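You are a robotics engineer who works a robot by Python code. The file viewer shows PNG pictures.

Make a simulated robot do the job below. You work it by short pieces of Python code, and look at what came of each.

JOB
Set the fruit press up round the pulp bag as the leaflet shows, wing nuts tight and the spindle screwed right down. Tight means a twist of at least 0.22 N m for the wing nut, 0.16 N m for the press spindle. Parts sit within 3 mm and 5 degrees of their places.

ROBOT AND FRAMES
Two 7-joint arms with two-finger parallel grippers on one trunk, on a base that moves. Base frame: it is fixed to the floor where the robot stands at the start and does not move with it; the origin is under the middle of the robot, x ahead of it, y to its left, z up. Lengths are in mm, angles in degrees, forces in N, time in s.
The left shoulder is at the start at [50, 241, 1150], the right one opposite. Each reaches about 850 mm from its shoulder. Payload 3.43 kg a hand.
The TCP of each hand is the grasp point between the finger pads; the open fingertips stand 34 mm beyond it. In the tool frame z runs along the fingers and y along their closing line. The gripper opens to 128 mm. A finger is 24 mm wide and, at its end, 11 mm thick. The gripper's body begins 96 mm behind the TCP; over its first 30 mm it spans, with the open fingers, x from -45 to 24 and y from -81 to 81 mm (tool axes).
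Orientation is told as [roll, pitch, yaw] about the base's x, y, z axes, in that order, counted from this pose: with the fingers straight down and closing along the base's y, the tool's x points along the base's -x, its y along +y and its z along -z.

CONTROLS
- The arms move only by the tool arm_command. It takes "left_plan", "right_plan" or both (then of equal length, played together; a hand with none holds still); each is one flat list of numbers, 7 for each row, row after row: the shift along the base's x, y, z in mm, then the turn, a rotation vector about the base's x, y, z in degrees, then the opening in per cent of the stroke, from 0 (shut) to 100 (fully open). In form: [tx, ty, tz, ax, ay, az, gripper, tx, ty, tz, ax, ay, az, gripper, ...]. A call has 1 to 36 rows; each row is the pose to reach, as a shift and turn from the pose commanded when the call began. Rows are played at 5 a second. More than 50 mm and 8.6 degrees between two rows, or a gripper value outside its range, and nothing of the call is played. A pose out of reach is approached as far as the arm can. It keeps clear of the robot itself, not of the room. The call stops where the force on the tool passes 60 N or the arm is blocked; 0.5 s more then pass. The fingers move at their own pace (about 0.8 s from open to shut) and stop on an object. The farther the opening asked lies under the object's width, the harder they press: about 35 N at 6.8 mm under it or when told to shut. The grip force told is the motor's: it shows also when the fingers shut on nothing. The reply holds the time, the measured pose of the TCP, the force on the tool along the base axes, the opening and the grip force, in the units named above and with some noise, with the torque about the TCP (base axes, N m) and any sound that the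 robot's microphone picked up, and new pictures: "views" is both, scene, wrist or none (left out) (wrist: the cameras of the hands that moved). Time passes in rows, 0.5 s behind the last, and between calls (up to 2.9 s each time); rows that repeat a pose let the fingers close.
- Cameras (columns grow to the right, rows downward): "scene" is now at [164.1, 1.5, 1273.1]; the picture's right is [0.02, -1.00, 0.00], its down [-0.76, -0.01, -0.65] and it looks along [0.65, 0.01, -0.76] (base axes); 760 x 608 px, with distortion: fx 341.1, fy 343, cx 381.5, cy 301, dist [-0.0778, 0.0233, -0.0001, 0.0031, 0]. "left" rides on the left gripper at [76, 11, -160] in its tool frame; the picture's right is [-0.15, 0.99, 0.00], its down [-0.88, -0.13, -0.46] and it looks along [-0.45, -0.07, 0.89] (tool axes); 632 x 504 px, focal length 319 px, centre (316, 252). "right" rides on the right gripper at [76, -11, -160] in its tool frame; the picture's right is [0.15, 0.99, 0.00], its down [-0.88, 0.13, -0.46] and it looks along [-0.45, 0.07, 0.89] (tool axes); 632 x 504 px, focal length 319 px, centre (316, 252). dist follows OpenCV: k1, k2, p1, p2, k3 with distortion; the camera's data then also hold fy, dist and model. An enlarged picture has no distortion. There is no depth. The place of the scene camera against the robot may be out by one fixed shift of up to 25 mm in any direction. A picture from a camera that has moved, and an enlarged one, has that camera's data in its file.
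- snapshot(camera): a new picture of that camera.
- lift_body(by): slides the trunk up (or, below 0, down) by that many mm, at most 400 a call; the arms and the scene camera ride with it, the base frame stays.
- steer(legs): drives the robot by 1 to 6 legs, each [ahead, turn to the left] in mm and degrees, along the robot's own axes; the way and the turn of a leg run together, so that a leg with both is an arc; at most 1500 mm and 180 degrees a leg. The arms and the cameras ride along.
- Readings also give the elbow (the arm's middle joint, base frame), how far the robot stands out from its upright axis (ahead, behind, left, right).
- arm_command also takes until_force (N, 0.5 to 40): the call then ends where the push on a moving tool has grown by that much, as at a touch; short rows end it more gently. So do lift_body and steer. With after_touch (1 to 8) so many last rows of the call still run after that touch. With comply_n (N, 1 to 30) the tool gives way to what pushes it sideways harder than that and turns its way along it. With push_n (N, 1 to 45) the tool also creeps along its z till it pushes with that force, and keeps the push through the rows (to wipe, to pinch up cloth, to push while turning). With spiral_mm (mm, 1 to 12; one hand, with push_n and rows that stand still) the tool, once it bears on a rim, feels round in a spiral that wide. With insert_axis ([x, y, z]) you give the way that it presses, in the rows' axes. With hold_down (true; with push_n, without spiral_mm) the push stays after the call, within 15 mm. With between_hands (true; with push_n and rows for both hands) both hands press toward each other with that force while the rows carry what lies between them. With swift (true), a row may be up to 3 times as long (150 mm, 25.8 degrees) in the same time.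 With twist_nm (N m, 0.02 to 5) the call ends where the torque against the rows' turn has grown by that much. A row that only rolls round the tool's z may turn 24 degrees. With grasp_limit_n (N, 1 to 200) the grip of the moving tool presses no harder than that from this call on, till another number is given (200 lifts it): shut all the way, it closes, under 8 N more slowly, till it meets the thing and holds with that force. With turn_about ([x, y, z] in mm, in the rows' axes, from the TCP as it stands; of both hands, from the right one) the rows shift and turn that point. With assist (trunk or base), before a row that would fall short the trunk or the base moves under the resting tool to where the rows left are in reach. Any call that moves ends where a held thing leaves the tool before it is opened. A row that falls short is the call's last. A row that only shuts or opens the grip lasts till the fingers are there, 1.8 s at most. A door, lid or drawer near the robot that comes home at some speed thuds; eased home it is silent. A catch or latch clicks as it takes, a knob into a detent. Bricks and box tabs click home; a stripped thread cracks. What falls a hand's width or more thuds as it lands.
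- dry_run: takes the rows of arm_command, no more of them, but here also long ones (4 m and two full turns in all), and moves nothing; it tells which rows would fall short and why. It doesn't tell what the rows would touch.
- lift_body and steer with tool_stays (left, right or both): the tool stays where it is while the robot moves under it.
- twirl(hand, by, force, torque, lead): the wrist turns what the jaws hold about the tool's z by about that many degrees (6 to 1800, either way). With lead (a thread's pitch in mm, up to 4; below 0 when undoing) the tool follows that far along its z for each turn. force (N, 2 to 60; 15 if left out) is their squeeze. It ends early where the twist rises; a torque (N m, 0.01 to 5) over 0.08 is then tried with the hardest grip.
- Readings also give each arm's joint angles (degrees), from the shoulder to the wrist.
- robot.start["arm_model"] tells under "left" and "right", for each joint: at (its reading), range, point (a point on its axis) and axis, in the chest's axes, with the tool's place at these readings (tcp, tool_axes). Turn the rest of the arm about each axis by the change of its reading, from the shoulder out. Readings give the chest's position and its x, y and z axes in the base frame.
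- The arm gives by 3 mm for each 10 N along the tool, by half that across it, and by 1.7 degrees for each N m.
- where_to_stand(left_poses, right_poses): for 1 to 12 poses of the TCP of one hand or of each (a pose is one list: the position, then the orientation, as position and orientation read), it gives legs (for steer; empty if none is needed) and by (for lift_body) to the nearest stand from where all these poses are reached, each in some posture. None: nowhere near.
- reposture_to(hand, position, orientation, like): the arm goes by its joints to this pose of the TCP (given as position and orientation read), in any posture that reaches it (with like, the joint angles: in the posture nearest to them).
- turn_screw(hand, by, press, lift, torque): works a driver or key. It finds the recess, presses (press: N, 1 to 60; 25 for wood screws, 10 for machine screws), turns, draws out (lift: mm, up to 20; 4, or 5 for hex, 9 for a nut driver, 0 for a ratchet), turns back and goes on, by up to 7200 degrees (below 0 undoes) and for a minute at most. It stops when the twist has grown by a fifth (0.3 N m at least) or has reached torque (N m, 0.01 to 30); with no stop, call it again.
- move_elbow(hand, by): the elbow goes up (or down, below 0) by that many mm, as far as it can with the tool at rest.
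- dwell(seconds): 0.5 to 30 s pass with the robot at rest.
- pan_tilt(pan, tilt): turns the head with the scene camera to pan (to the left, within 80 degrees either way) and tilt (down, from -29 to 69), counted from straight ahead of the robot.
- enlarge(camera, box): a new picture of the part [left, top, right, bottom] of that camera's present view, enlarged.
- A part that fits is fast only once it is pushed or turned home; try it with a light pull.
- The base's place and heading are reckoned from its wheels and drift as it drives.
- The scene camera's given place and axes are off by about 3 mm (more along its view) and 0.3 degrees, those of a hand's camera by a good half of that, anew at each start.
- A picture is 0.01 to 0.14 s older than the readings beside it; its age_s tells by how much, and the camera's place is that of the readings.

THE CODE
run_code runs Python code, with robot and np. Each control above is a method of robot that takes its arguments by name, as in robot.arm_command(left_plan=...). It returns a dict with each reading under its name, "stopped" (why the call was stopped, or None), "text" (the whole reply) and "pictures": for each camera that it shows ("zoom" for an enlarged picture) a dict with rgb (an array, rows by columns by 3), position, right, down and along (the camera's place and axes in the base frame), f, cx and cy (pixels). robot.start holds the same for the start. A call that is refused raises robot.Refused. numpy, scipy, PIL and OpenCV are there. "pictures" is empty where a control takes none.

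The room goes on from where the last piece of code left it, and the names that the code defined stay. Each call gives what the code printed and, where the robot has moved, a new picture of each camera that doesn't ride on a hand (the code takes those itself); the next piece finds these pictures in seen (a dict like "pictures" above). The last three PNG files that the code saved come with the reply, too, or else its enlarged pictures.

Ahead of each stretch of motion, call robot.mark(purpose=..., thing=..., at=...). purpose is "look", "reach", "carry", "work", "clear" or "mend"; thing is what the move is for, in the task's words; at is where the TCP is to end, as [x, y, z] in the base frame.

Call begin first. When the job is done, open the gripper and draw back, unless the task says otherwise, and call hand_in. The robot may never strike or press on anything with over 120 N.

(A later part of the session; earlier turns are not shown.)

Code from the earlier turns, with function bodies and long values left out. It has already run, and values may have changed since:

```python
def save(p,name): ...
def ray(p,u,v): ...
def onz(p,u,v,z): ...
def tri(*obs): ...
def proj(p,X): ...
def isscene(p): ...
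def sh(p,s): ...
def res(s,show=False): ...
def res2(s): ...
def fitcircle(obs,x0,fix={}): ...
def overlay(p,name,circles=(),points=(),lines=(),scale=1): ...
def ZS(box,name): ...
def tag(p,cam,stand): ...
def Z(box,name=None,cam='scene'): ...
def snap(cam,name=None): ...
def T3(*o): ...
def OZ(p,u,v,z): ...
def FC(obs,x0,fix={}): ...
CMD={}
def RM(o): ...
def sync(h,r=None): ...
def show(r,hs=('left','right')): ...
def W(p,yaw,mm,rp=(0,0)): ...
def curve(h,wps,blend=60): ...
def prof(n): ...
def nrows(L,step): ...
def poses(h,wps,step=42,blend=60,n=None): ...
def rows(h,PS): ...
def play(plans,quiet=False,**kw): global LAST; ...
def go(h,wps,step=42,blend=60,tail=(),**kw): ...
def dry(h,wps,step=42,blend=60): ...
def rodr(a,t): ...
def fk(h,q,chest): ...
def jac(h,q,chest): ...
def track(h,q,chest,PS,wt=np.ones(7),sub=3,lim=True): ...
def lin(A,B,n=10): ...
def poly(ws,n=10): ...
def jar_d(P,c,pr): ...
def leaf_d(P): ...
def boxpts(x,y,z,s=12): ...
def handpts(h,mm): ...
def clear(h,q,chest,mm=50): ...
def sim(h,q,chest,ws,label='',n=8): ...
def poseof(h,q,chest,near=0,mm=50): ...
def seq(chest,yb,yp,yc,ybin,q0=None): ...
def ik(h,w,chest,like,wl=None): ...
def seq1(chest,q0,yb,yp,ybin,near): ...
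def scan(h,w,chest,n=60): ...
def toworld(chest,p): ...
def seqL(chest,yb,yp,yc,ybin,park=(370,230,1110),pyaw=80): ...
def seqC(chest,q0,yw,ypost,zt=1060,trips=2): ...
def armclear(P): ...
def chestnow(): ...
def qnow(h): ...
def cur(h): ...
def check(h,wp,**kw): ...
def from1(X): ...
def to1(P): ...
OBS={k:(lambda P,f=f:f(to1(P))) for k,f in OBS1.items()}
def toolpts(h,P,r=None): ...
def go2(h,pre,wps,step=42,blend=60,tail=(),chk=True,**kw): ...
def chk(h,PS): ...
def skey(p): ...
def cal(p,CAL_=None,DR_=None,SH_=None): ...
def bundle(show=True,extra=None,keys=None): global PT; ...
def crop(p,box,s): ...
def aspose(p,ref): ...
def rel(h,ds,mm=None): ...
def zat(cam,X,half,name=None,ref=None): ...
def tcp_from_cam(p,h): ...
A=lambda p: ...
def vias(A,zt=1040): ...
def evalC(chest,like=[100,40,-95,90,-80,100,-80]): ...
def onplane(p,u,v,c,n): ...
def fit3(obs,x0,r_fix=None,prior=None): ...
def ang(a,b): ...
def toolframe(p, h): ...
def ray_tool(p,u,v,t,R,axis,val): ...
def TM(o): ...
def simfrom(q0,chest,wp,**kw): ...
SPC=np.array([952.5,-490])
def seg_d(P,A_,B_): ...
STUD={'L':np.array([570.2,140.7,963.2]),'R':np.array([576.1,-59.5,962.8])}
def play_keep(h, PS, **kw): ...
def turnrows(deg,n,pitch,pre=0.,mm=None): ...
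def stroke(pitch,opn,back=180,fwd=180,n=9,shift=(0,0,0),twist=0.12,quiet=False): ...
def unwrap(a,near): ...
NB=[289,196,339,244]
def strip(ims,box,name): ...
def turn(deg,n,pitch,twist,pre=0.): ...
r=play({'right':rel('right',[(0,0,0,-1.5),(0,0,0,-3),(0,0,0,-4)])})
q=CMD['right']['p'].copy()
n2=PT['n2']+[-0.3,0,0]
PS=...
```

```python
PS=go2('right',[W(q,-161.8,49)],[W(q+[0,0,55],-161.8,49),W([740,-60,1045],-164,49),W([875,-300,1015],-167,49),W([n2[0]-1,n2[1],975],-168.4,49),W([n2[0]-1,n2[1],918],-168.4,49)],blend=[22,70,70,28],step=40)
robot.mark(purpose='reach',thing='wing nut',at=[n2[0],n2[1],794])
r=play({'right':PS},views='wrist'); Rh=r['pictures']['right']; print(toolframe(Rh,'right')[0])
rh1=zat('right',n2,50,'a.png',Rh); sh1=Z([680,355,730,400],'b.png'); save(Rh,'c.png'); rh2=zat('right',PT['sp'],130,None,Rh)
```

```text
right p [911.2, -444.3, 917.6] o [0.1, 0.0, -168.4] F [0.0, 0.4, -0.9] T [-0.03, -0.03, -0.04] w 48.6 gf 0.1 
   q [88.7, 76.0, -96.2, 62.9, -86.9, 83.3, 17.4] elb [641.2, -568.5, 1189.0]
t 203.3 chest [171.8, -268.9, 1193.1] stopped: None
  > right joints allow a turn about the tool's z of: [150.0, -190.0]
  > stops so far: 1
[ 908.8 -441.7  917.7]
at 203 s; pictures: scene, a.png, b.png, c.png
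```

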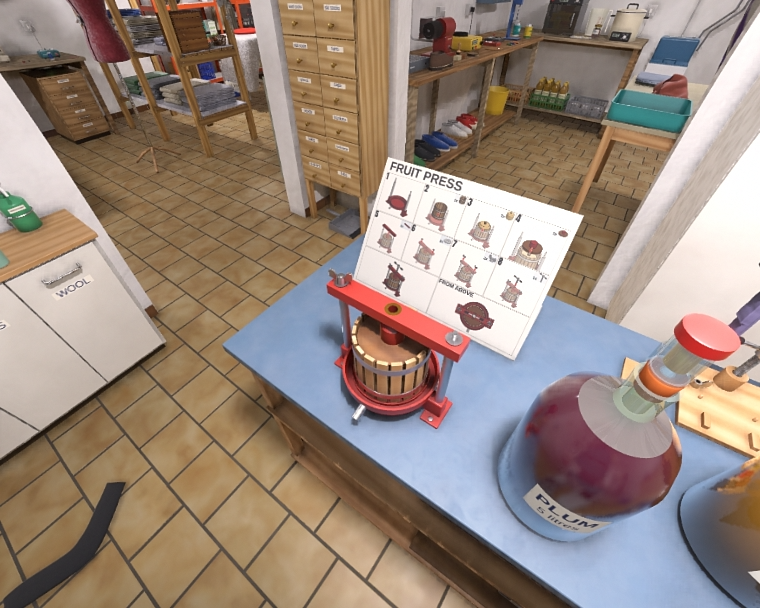

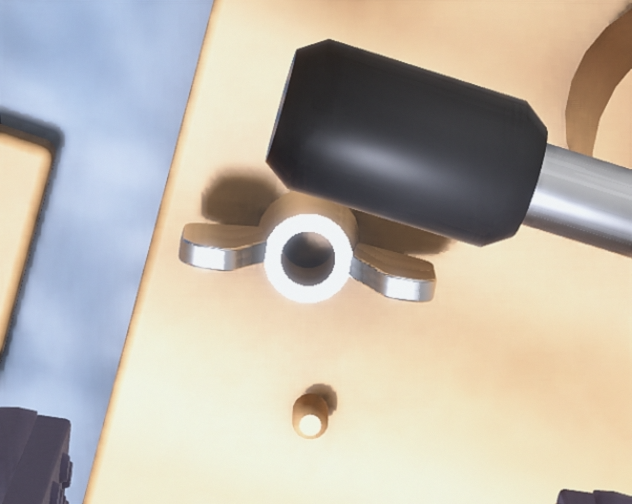

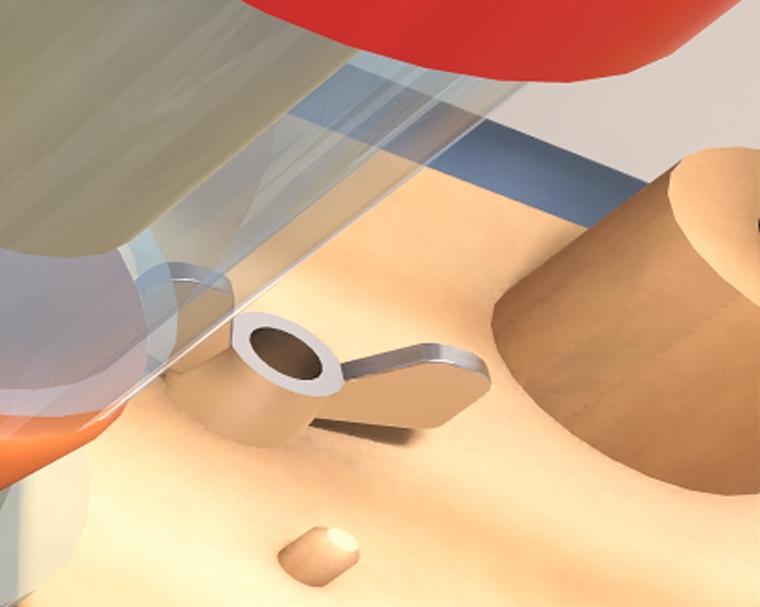

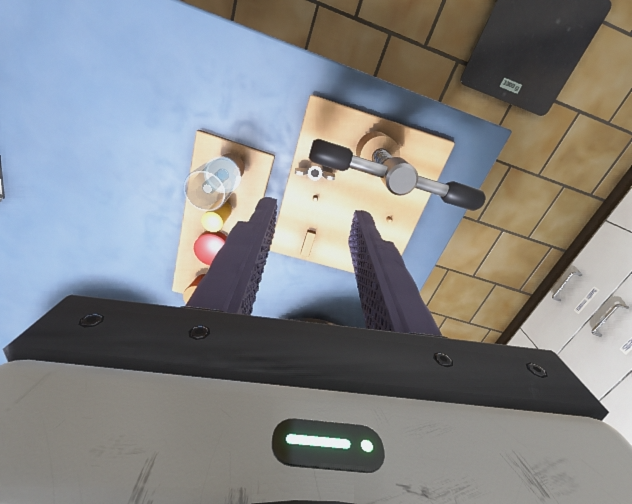

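```python
t,R=toolframe(Rh,'right'); nv=OZ(rh1,308,258,764.4); print(nv,R.T@(nv-t))
a_,b_=OZ(rh1,208,258,773.5),OZ(rh1,405,288,773.5); wa=ang(a_,b_); ty=np.degrees(np.arctan2(-R[1,1],-R[0,1])); print(wa,ty)
spv=OZ(Rh,402,179.5,869); print('spindle rel nut',spv-nv, SPC-n2[:2])
d=nv-t-R[:,0]*0.8; d[2]=795-917.8; print(d)
g=CMD['right']['p']+d; yw=CMD['right']['o'][2]+wa-ty
r=go('right',[W([g[0]-1.5,g[1],880],yw,48),W(g,yw,48)],step=25,blend=15)
rh3=Z([240,140,390,260],'a.png','right'); sh1=Z([680,355,740,400],'b.png')
```

```text
[ 912.1 -441.3  764.4] [  3.1  -0.1 153.3]
101.24000583777098 101.4938062870925
spindle rel nut [ 39.  -47.6 104.6] [ 39.2 -47.9]
[   2.4    0.3 -122.8]
right p [913.9, -441.8, 795.0] o [0.1, 0.0, -168.4] F [0.2, -1.0, 0.2] T [0.06, 0.02, 0.01] w 48.6 gf 0.0 
   q [73.3, 67.8, -101.2, 51.3, -77.7, 65.4, 12.2] elb [654.6, -535.9, 1150.0]
t 205.3 chest [172.3, -267.9, 1193.5] stopped: None
  > right joints allow a turn about the tool's z of: [160.0, -180.0]
  > stops so far: 1
at 205 s; pictures: scene, a.png, b.png
```

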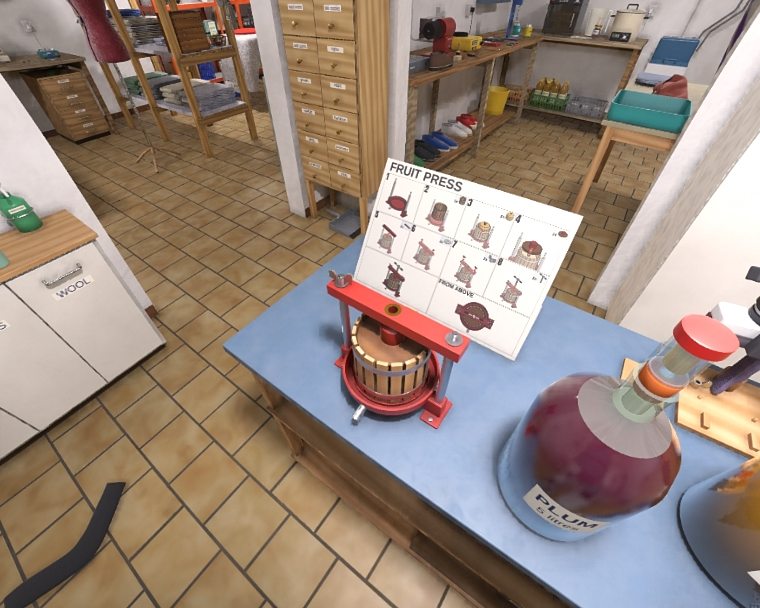

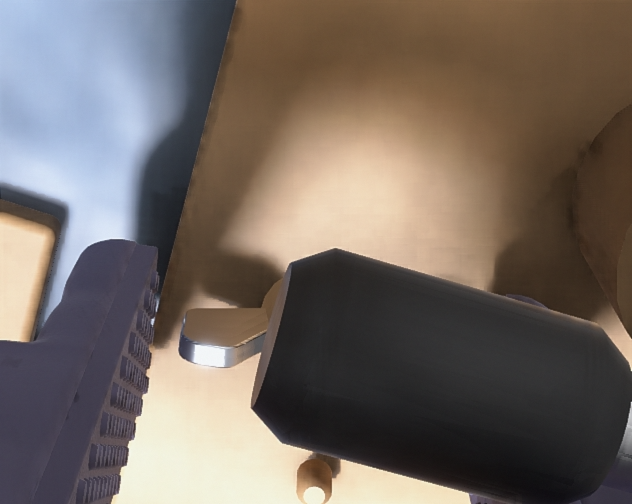

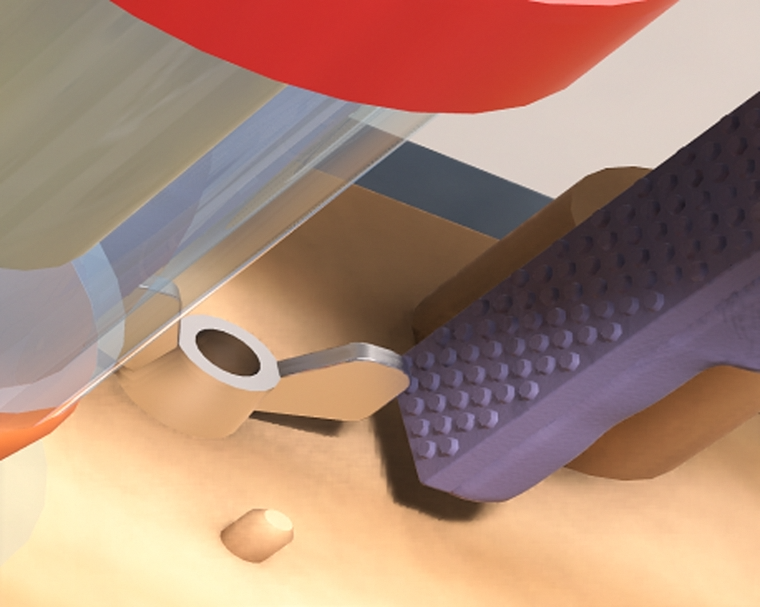

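```python
CMD['right']['p']=(2*CMD['right']['p']+np.array(r['right_position'])+toolframe(rh3,'right')[0])/4; q=CMD['right']['p'].copy(); y0=CMD['right']['o'][2]
sR=STUD['R']+[1.0,0,0]
PS=go2('right',[W(q,y0,0)]*2,[W([q[0]-2,q[1],935],y0,0),W([q[0]-12,q[1]+40,1000],y0+15,0),W([860,-280,1025],-118,0),W([730,-100,1050],-45,0),W([*sR[:2],1050],24,0),W([*sR[:2],1012],28,0)],blend=[20,45,70,70,18],step=48)
chk('right',PS)
```

```text
sim q [ 96.  33. -88. 103. -84.  94. -96.] elb [ 673. -343. 1223.] err 0.1 margin [69. 55. 46. 41. 75. 17. 76.] [(('hand', 'spindle'), 12), (('hand', 'postR'), 18), (('fore', 'apple'), 43)]
32 every row is in reach
at 205 s; pictures: scene
```

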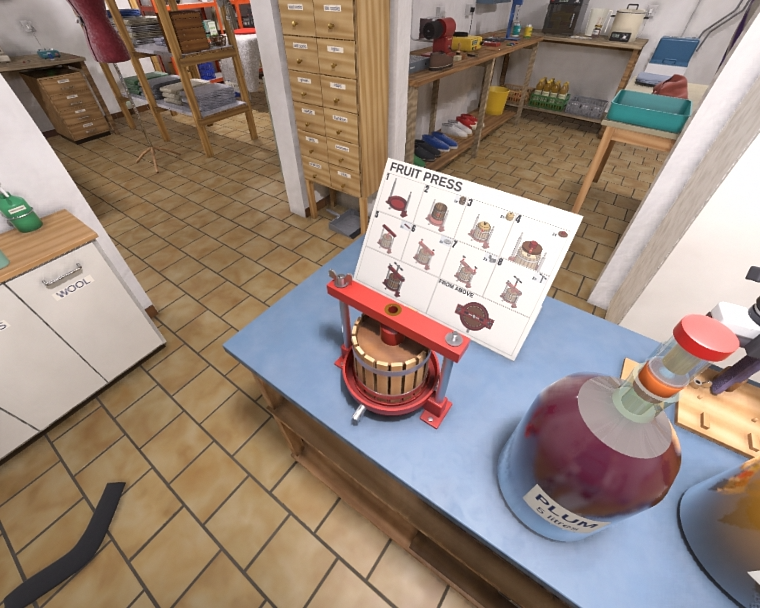

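```python
r=play({'right':PS[:1]})
assert 37.5<r['right_gripper_width']<40
robot.mark(purpose='carry',thing='wing nut',at=[sR[0],sR[1],998])
r=play({'right':PS[2:]},views='wrist'); Ri=r['pictures']['right']; print(toolframe(Ri,'right')[0])
ri1=Z([240,140,390,260],'a.png','right'); si1=zat('scene',PT['postR'],32,'b.png')
```

```text
right p [913.9, -442.0, 794.6] o [0.1, 0.0, -168.4] F [0.0, 0.1, -0.2] T [0.01, 0.01, 0.02] w 38.9 gf 35.1 
   q [73.4, 67.9, -101.2, 51.5, -77.8, 65.5, 12.2] elb [654.6, -535.9, 1150.0]
t 206.4 chest [172.4, -267.9, 1193.5] stopped: None
  > left_mean force: [0.26, 0.05, 0.19]
  > right_mean force: [0.26, -0.02, 0.04]
  > right joints allow a turn about the tool's z of: [160.0, -180.0]
  > stops so far: 1
right p [577.1, -60.6, 1012.5] o [0.0, -0.1, 28.1] F [0.6, 0.2, -0.5] T [-0.04, -0.04, 0.0] w 38.9 gf 34.7 
   q [96.4, 32.9, -88.0, 102.9, -83.5, 94.1, -95.5] elb [672.4, -344.7, 1224.5]
t 213.1 chest [171.8, -268.0, 1192.9] stopped: None
  > right joints allow a turn about the tool's z of: [270.0, -70.0]
  > stops so far: 1
[ 576.4  -59.  1010.8]
at 213 s; pictures: scene, a.png, b.png
```

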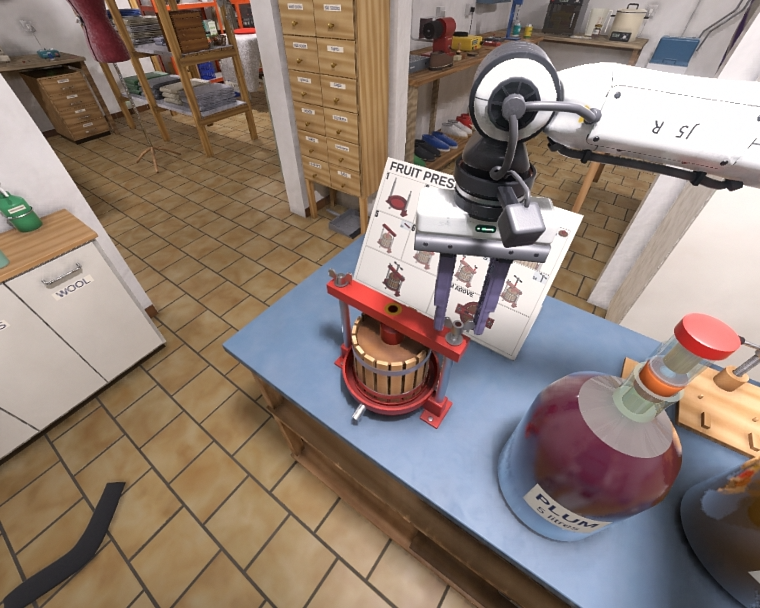

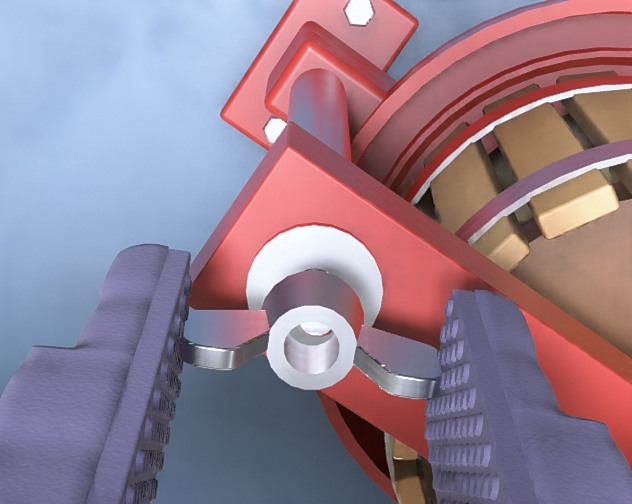

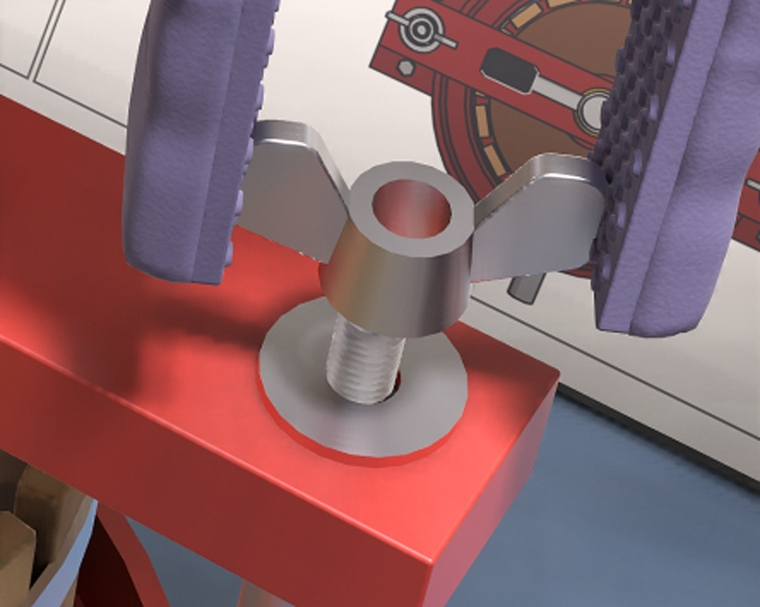

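```python
nv,e1=T3((ri1,312,347),(si1,412,208.5)); st_,e2=T3((ri1,316,316),(si1,376.5,299)); wv,e3=T3((ri1,315,290),(si1,363,375))
print(nv,e1,st_,e2,wv,e3,st_-nv)
print('hand only',OZ(ri1,316,316,962.8)-OZ(ri1,312,347,981),'scene only',OZ(si1,376.5,299,962.8)-OZ(si1,412,208.5,981))
d=st_-nv; assert np.abs(d[:2]).max()<2
gap=-d[2]-12
r=play_keep('right',rel('right',[(d[0],d[1],-z) for z in [gap-3,gap-1.3,gap,gap+1.2,gap+3,gap+5.5,gap+7.5,gap+9,gap+10.2,gap+11.4,gap+12.6,gap+13.8]]),until_force=3)
ri2=Z([240,140,390,260],'a.png','right'); si2=zat('scene',PT['postR'],32,'b.png')
```

```text
[576.1 -60.3 980.4] [1.297466072963702, 1.297466072963766] [577.1 -58.6 962.4] [1.0778279149988987, 1.0778279149988714] [577.6 -58.8 948.4] [1.2883439530907783, 1.2883439530907572] [  1.    1.7 -18. ]
hand only [  1.1   1.5 -18.2] scene only [  1.3   2.  -18.2]
right p [577.8, -57.3, 1006.1] o [0.0, -0.1, 28.1] F [0.4, -0.6, 0.4] T [-0.01, 0.0, 0.0] w 38.9 gf 34.9 
   q [95.9, 32.5, -88.4, 102.2, -84.2, 93.7, -95.8] elb [670.7, -339.3, 1220.5]
t 214.6 chest [171.8, -268.0, 1192.9] stopped: stopped in row 5 (right hand): the force on the tool changed by as much as was asked; the commanded pose now lies on the row's line, as far along as the tool got
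  > right joints allow a turn about the tool's z of: [270.0, -70.0]
  > stops so far: 1
  > stopped in row 5 (right hand): the force on the tool changed by as much as was asked; the commanded pose now lies on the row's line, as far along as the tool got
at 215 s; pictures: scene, a.png, b.png
```

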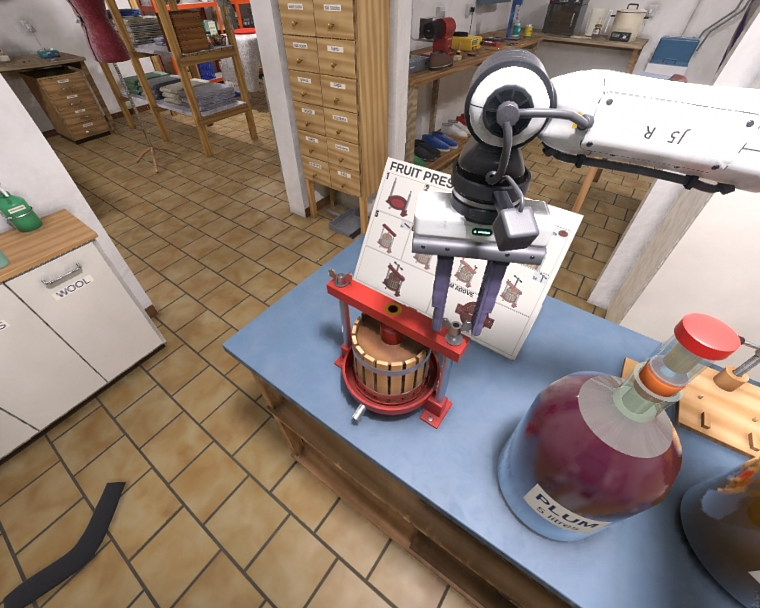

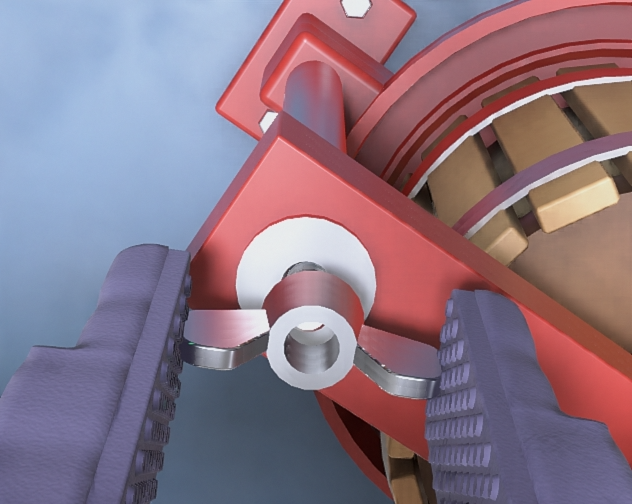

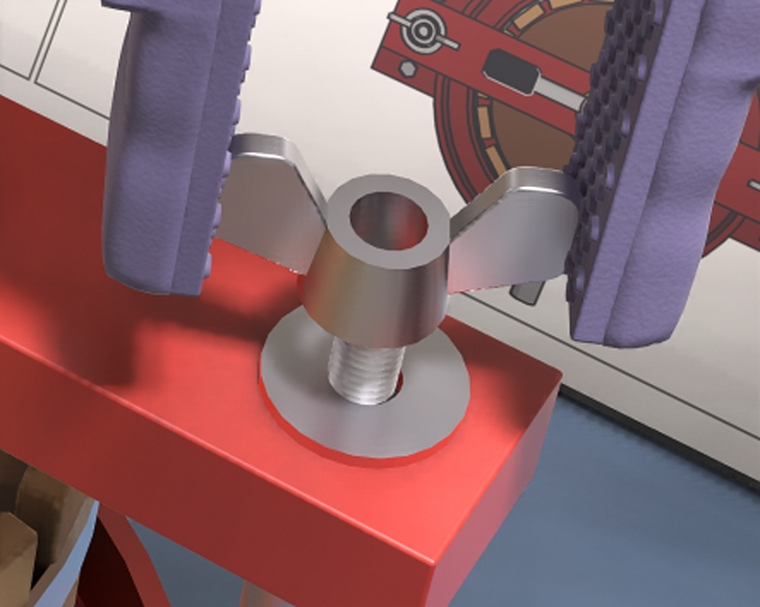

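```python
nv,e1=T3((ri2,312,347),(si2,389,221)); st_,e2=T3((ri2,308.5,311),(si2,378,300)); wv,e3=T3((ri2,306,283),(si2,365,376))
d=st_-nv; print(nv,st_,wv,d,wv-nv-[0.5,-0.2,0])
assert np.abs(d[:2]).max()<2
d=d*0.85
r=play_keep('right',rel('right',[(d[0],d[1],-z) for z in [-0.5,-0.3,0.6,1.6,3,5.5,7.5,9,10.2,11.4,12.6,13.8]]),until_force=3)
ri2=Z([240,140,390,260],'a.png','right'); si2=zat('scene',PT['postR'],32,'b.png')
```

```text
[577.5 -57.8 975.2] [576.8 -59.  962.8] [577.2 -59.4 949. ] [ -0.6  -1.2 -12.4] [ -0.8  -1.4 -26.2]
right p [576.9, -58.9, 997.3] o [0.0, -0.1, 28.1] F [0.0, 0.3, 1.0] T [0.02, 0.02, -0.02] w 38.9 gf 35.5 
   q [95.0, 32.8, -88.8, 102.8, -85.1, 92.9, -95.6] elb [675.8, -344.5, 1218.9]
t 217.0 chest [171.8, -268.0, 1192.9] stopped: stopped in row 9 (right hand): the force on the tool changed by as much as was asked; the commanded pose now lies on the row's line, as far along as the tool got
  > right joints allow a turn about the tool's z of: [270.0, -70.0]
  > stops so far: 1
  > stopped in row 9 (right hand): the force on the tool changed by as much as was asked; the commanded pose now lies on the row's line, as far along as the tool got
at 217 s; pictures: scene, a.png, b.png
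```

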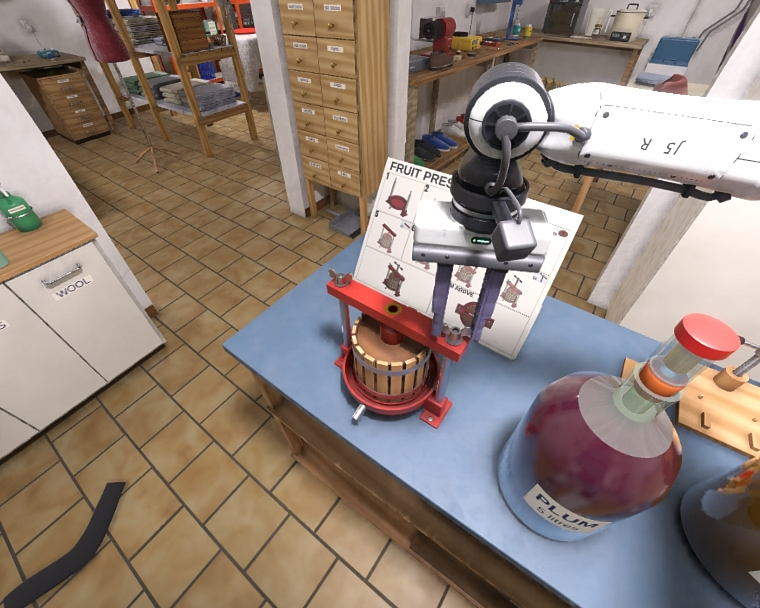

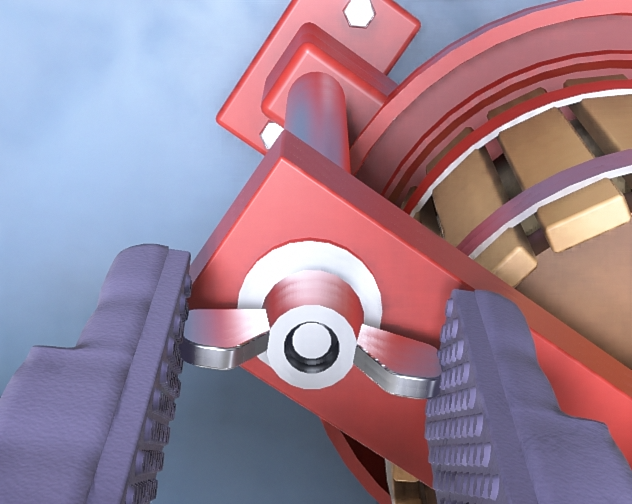

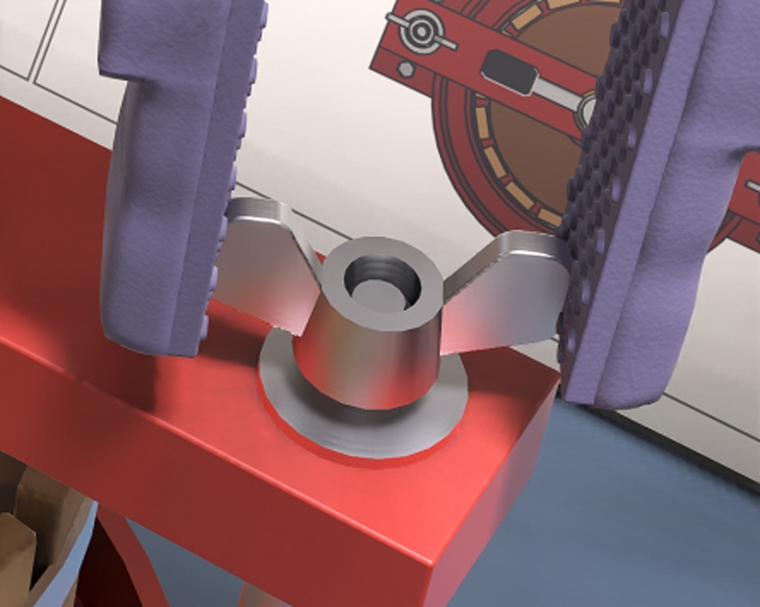

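```python
robot.mark(purpose='work',thing='wing nut',at=(CMD['right']['p']-[0,0,5]).tolist())
ims=[Z(NB,None,'right')]
r=turn(188,10,1.25,0.15,pre=0.6); ims.append(Z(NB,None,'right'))
F=np.array(r['right_contact_force'])
if not r['stopped']:
    r=stroke(1.25,49,shift=(*np.clip(F[:2]*0.07,-.4,.4),0)); ims.append(Z(NB,None,'right'))
strip(ims,(150,0,480,504),'a.png'); si2=zat('scene',PT['postR'],32,'b.png')
```

```text
right p [576.6, -59.0, 998.6] o [0.1, -0.4, -160.3] F [-3.4, -2.8, 2.8] T [-0.09, 0.19, 0.04] w 38.9 gf 35.1 
   q [98.7, 32.7, -93.8, 102.5, -82.4, 89.4, 92.1] elb [667.3, -344.3, 1229.9]
t 219.5 chest [171.6, -269.7, 1193.3] stopped: None
  > right joints allow a turn about the tool's z of: [80.0, -260.0]
  > stops so far: 1
225.2 [575.5, -58.7, 995.5] [0.3, -0.3, -159.9] F [-3.7, 0.0, 0.2] T [-0.05, -0.02, -0.02] w 38.9 q7 92.0 elb 1231.0 None []
at 225 s; pictures: scene, a.png, b.png
```

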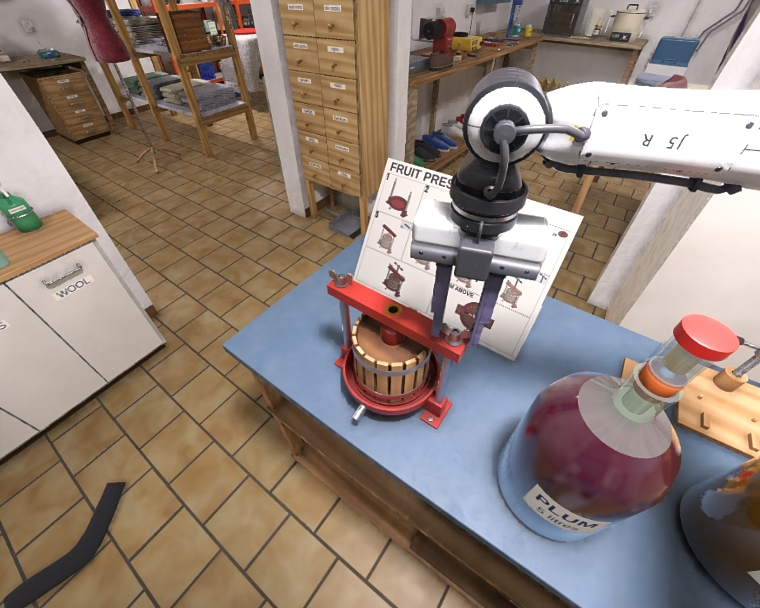

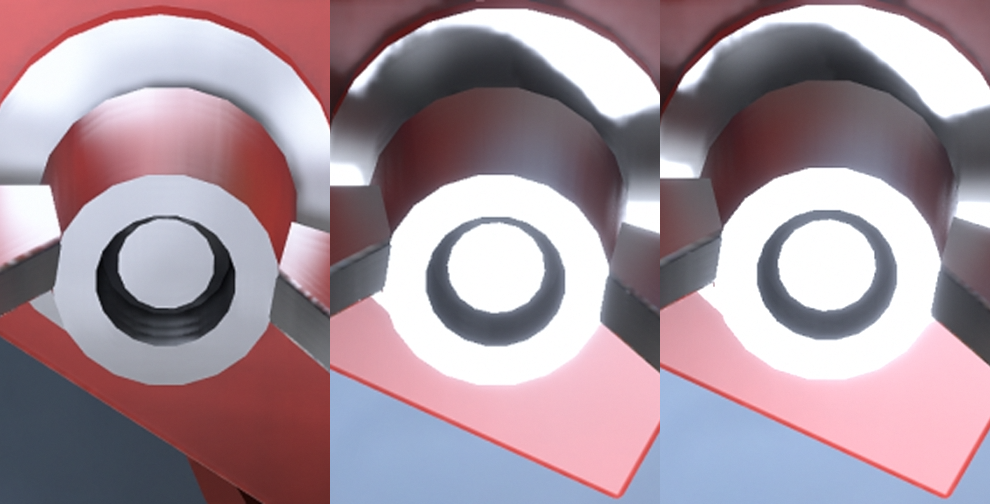

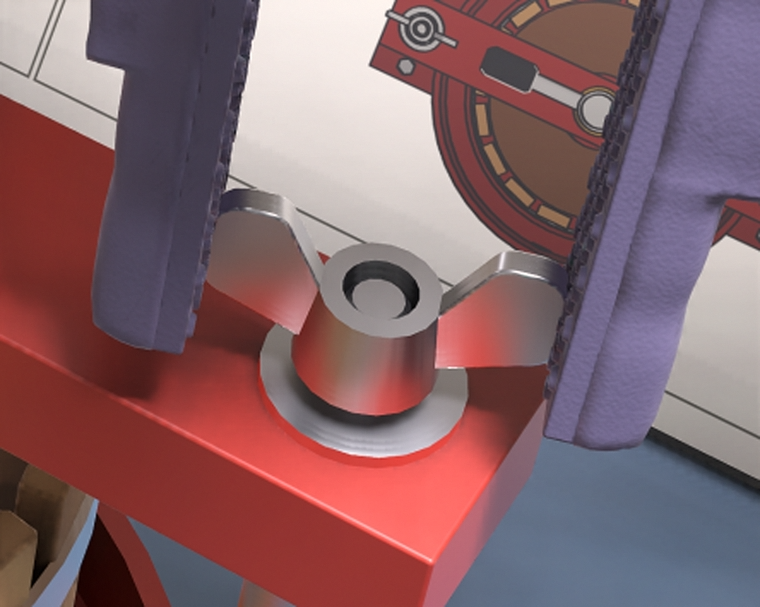

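```python
ims=[]
for i in range(5):
    F=np.array(r['right_contact_force'])
    r=stroke(1.25,49,shift=(*np.clip(F[:2]*0.05,-.3,.3),0)); ims.append(Z(NB,None,'right'))
    if r['stopped']: break
strip(ims[-3:],(150,0,480,504),'a.png'); si2=zat('scene',PT['postR'],32,'b.png')
```

```text
230.3 [575.3, -59.4, 994.2] [0.1, 0.0, -160.0] F [-0.9, 1.6, 0.5] T [-0.04, 0.0, 0.04] w 38.9 q7 92.1 elb 1235.1 None []
235.8 [574.8, -59.6, 993.9] [0.1, -0.3, -160.4] F [-1.3, -0.1, 0.3] T [0.01, -0.04, 0.06] w 38.9 q7 92.5 elb 1227.7 None []
241.3 [575.9, -58.8, 993.8] [0.3, 0.0, -160.1] F [-2.8, 0.5, -0.7] T [0.05, -0.04, 0.03] w 38.9 q7 92.4 elb 1225.7 None []
246.6 [577.3, -59.1, 992.6] [0.1, 0.0, -160.2] F [0.6, -0.3, -0.3] T [0.01, 0.0, 0.0] w 38.9 q7 92.2 elb 1228.5 None []
251.8 [576.1, -60.1, 992.2] [0.0, -0.5, -160.1] F [-2.0, -2.2, -0.4] T [0.05, 0.0, 0.01] w 38.9 q7 92.3 elb 1228.5 None []
at 252 s; pictures: scene, a.png, b.png
```

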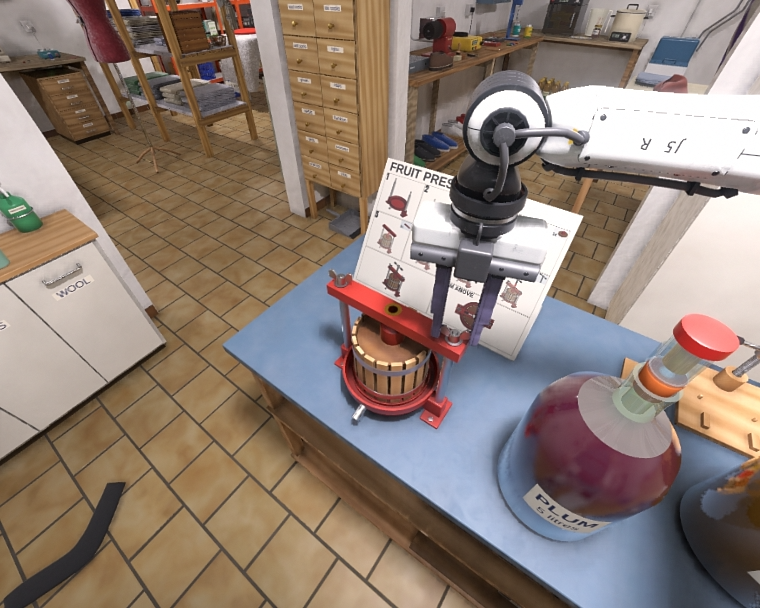

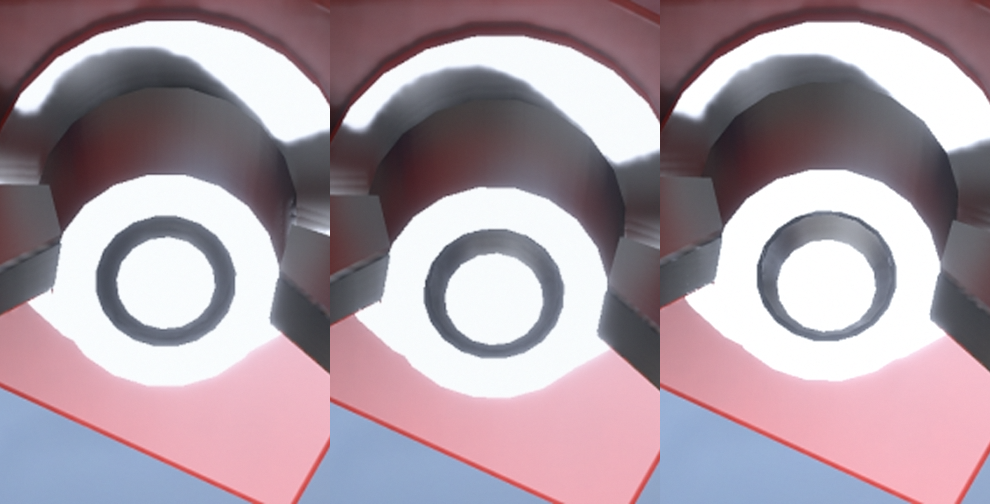

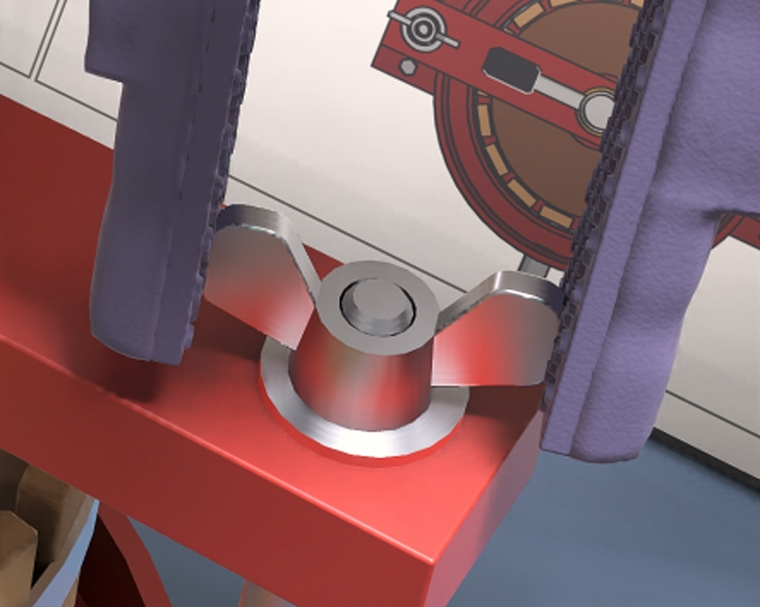

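```python
r=stroke(1.25,49,fwd=150,n=22,twist=0.25)
i1=Z(NB,'a.png','right')
```

```text
259.8 [576.6, -61.2, 993.4] [0.3, -0.4, -129.8] F [-3.7, -2.1, -0.2] T [-0.04, -0.08, 0.05] w 38.9 q7 62.2 elb 1220.8 None []
at 260 s; pictures: scene, a.png
```

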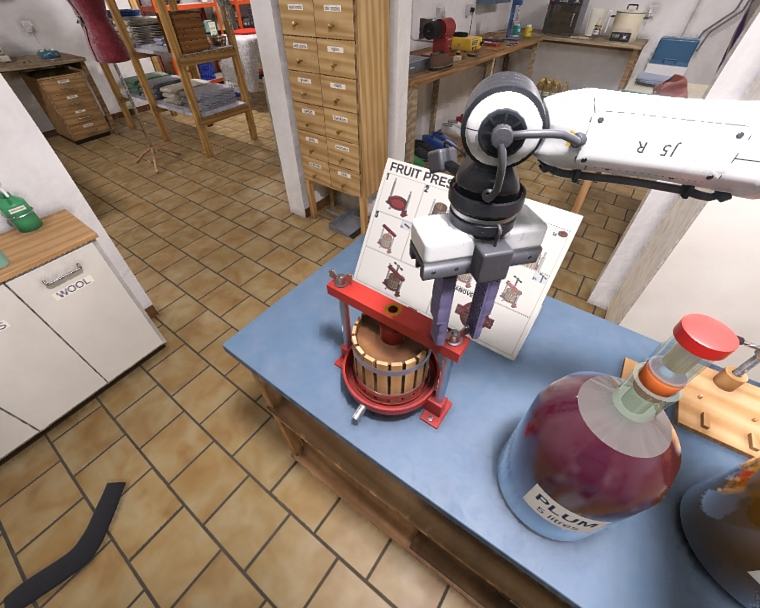

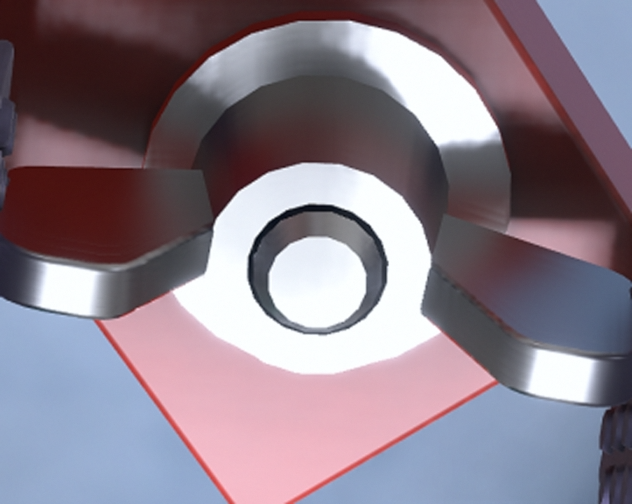

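```python
r=turn(100,30,1.25,0.25)
if r['stopped']:
    r=play({'right':rel('right',[(0,0,0,-1.5),(0,0,0,-3),(0,0,0,-4)])})
i1=Z(NB,'a.png','right'); si2=zat('scene',PT['postR'],32,'b.png')
```

```text
right p [575.3, -59.6, 991.5] o [0.2, -0.5, -165.5] F [-1.0, -1.3, -0.2] T [0.28, 0.07, -0.22] w 38.9 gf 34.9 
   q [97.5, 32.7, -93.1, 102.7, -83.2, 89.7, 97.6] elb [671.7, -344.4, 1226.4]
t 263.2 chest [172.2, -268.5, 1194.7] stopped: stopped in row 12 (right hand): the torque grew by the amount asked; the commanded pose is now the measured one
  > right joints allow a turn about the tool's z of: [70.0, -270.0]
  > stops so far: 1
  > stopped in row 12 (right hand): the torque grew by the amount asked; the commanded pose is now the measured one
right p [575.3, -59.7, 991.5] o [0.2, -0.4, -168.3] F [0.3, -0.1, 1.1] T [-0.2, -0.02, 0.3] w 38.9 gf 35.1 
   q [97.5, 32.7, -93.1, 102.8, -83.2, 89.6, 100.6] elb [671.7, -344.4, 1226.4]
t 264.1 chest [172.3, -268.5, 1194.7] stopped: None
  > right joints allow a turn about the tool's z of: [70.0, -270.0]
  > stops so far: 1
at 264 s; pictures: scene, a.png, b.png
```

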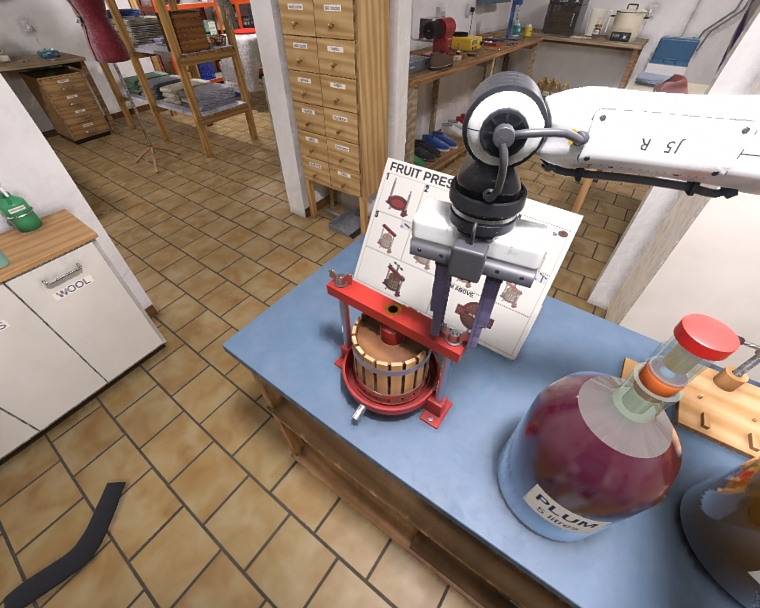

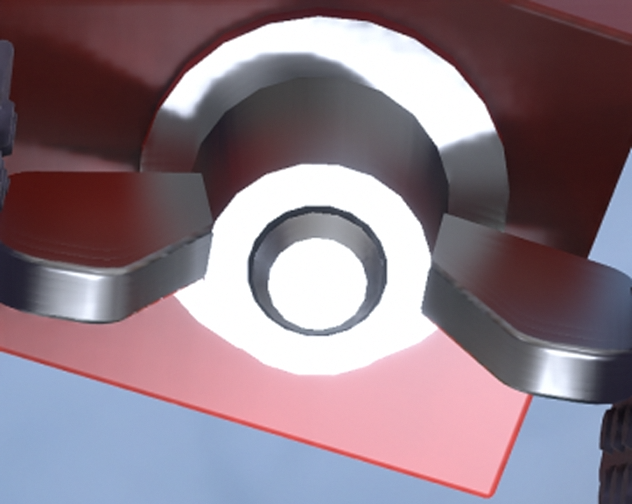

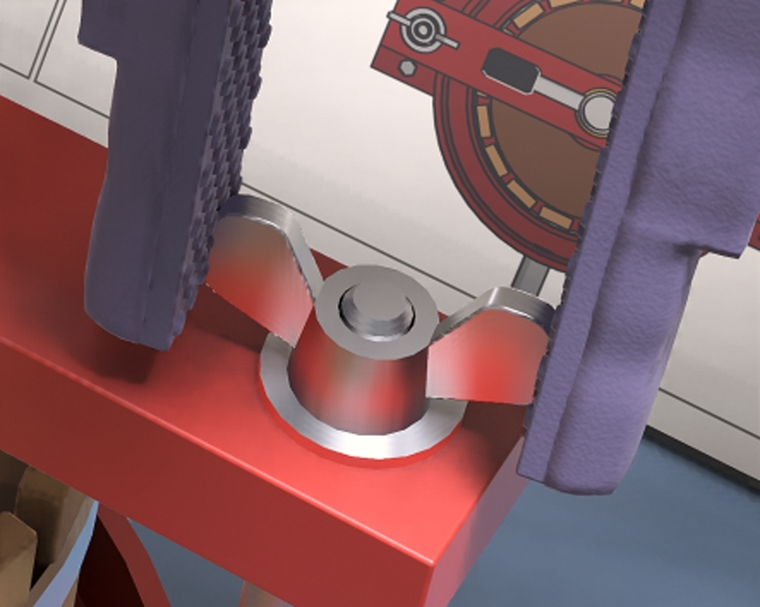

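```python
r=play({'right':rel('right',[(0,0,0,-2),(0,0,0,-4),(0,0,0,-6)])})
save(rh2,'a.png')
i1=Z(NB,'b.png','right')
rj=snap('right','c.png')
```

```text
right p [575.1, -59.6, 991.5] o [0.2, -0.2, -174.4] F [0.0, 0.3, 0.3] T [0.01, 0.01, 0.43] w 38.9 gf 35.3 
   q [97.6, 32.8, -93.2, 102.9, -83.2, 89.4, 106.6] elb [671.7, -344.4, 1226.4]
t 265.0 chest [172.3, -268.5, 1194.7] stopped: None
  > right joints allow a turn about the tool's z of: [60.0, -280.0]
  > stops so far: 1
at 265 s; pictures: scene, a.png, b.png, c.png
```

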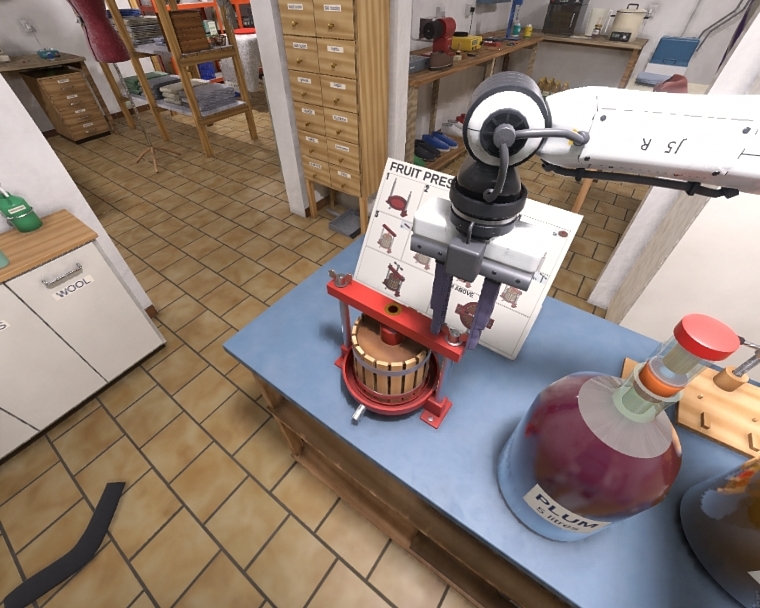

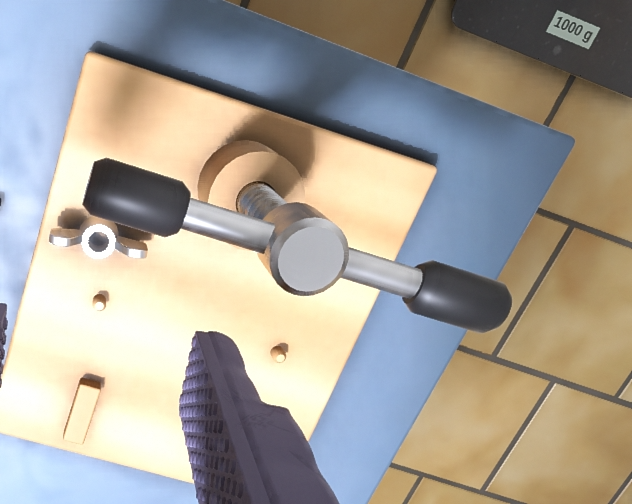

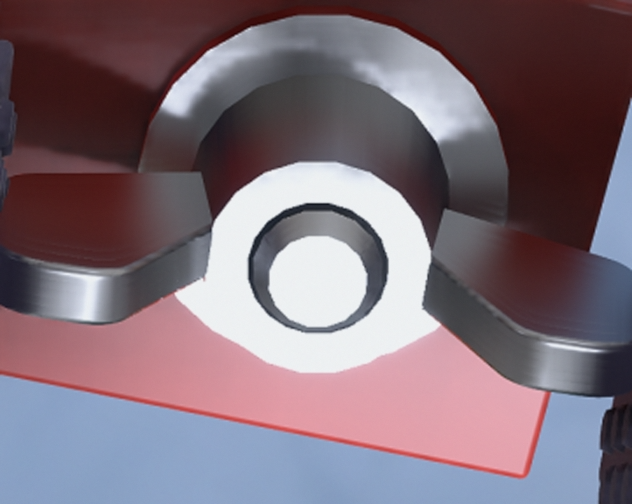

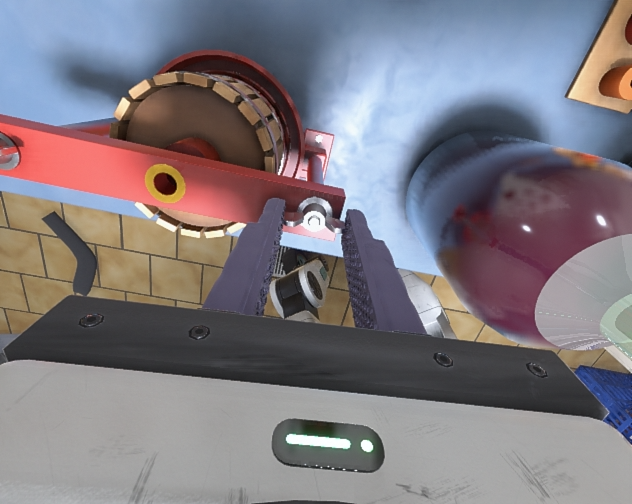

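```python
bush=(STUD['L']+STUD['R'])/2-[0,0,16.4]
rj1=zat('right',bush,50,'b.png',rj); sj1=zat('scene',bush,32,'c.png')
CMD['right']['p']=np.array([575.4,-59.7,991.8]); CMD['right']['o']=np.array([0.2,-0.4,-175.3]); q=CMD['right']['p'].copy()
sp=np.array([952.7,-490.0])
PS=go2('right',[W(q,-175.3,49,(0.2,-0.4))],[W(q+[0,0,55],-175.3,49),W([740,-100,1048],-150,46),W([885,-300,1020],-115,44),W([sp[0],sp[1],985],-85.5,42),W([sp[0],sp[1],925],-85.5,42)],blend=[22,70,70,28],step=42)
chk('right',PS)
robot.mark(purpose='reach',thing='press spindle',at=[sp[0],sp[1],880])
r=play({'right':PS},views='wrist'); Rk=r['pictures']['right']; print(toolframe(Rk,'right')[0])
rk1=Z([190,40,440,330],'a.png','right')
```

```text
sim q [ 87.  69. -94.  40. -85.  85. -82.] elb [ 657. -536. 1187.] err 0.2 margin [68. 56. 53. 38. 74. 17. 64.] [(('hand', 'postR'), 20), (('hand', 'spindle'), 23), (('up', 'lock'), 72)]
22 every row is in reach
right p [954.1, -491.2, 923.3] o [-0.2, -0.1, -85.4] F [-0.9, -0.7, 0.0] T [0.02, 0.03, 0.03] w 42.5 gf 0.0 
   q [84.5, 68.5, -89.2, 38.5, -87.9, 85.9, -82.5] elb [655.1, -533.1, 1182.4]
t 270.2 chest [171.2, -269.0, 1193.9] stopped: None
  > right joints allow a turn about the tool's z of: [250.0, -90.0]
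  > stops so far: 1
[ 953.6 -490.   922. ]
at 270 s; pictures: scene, b.png, c.png, a.png
```

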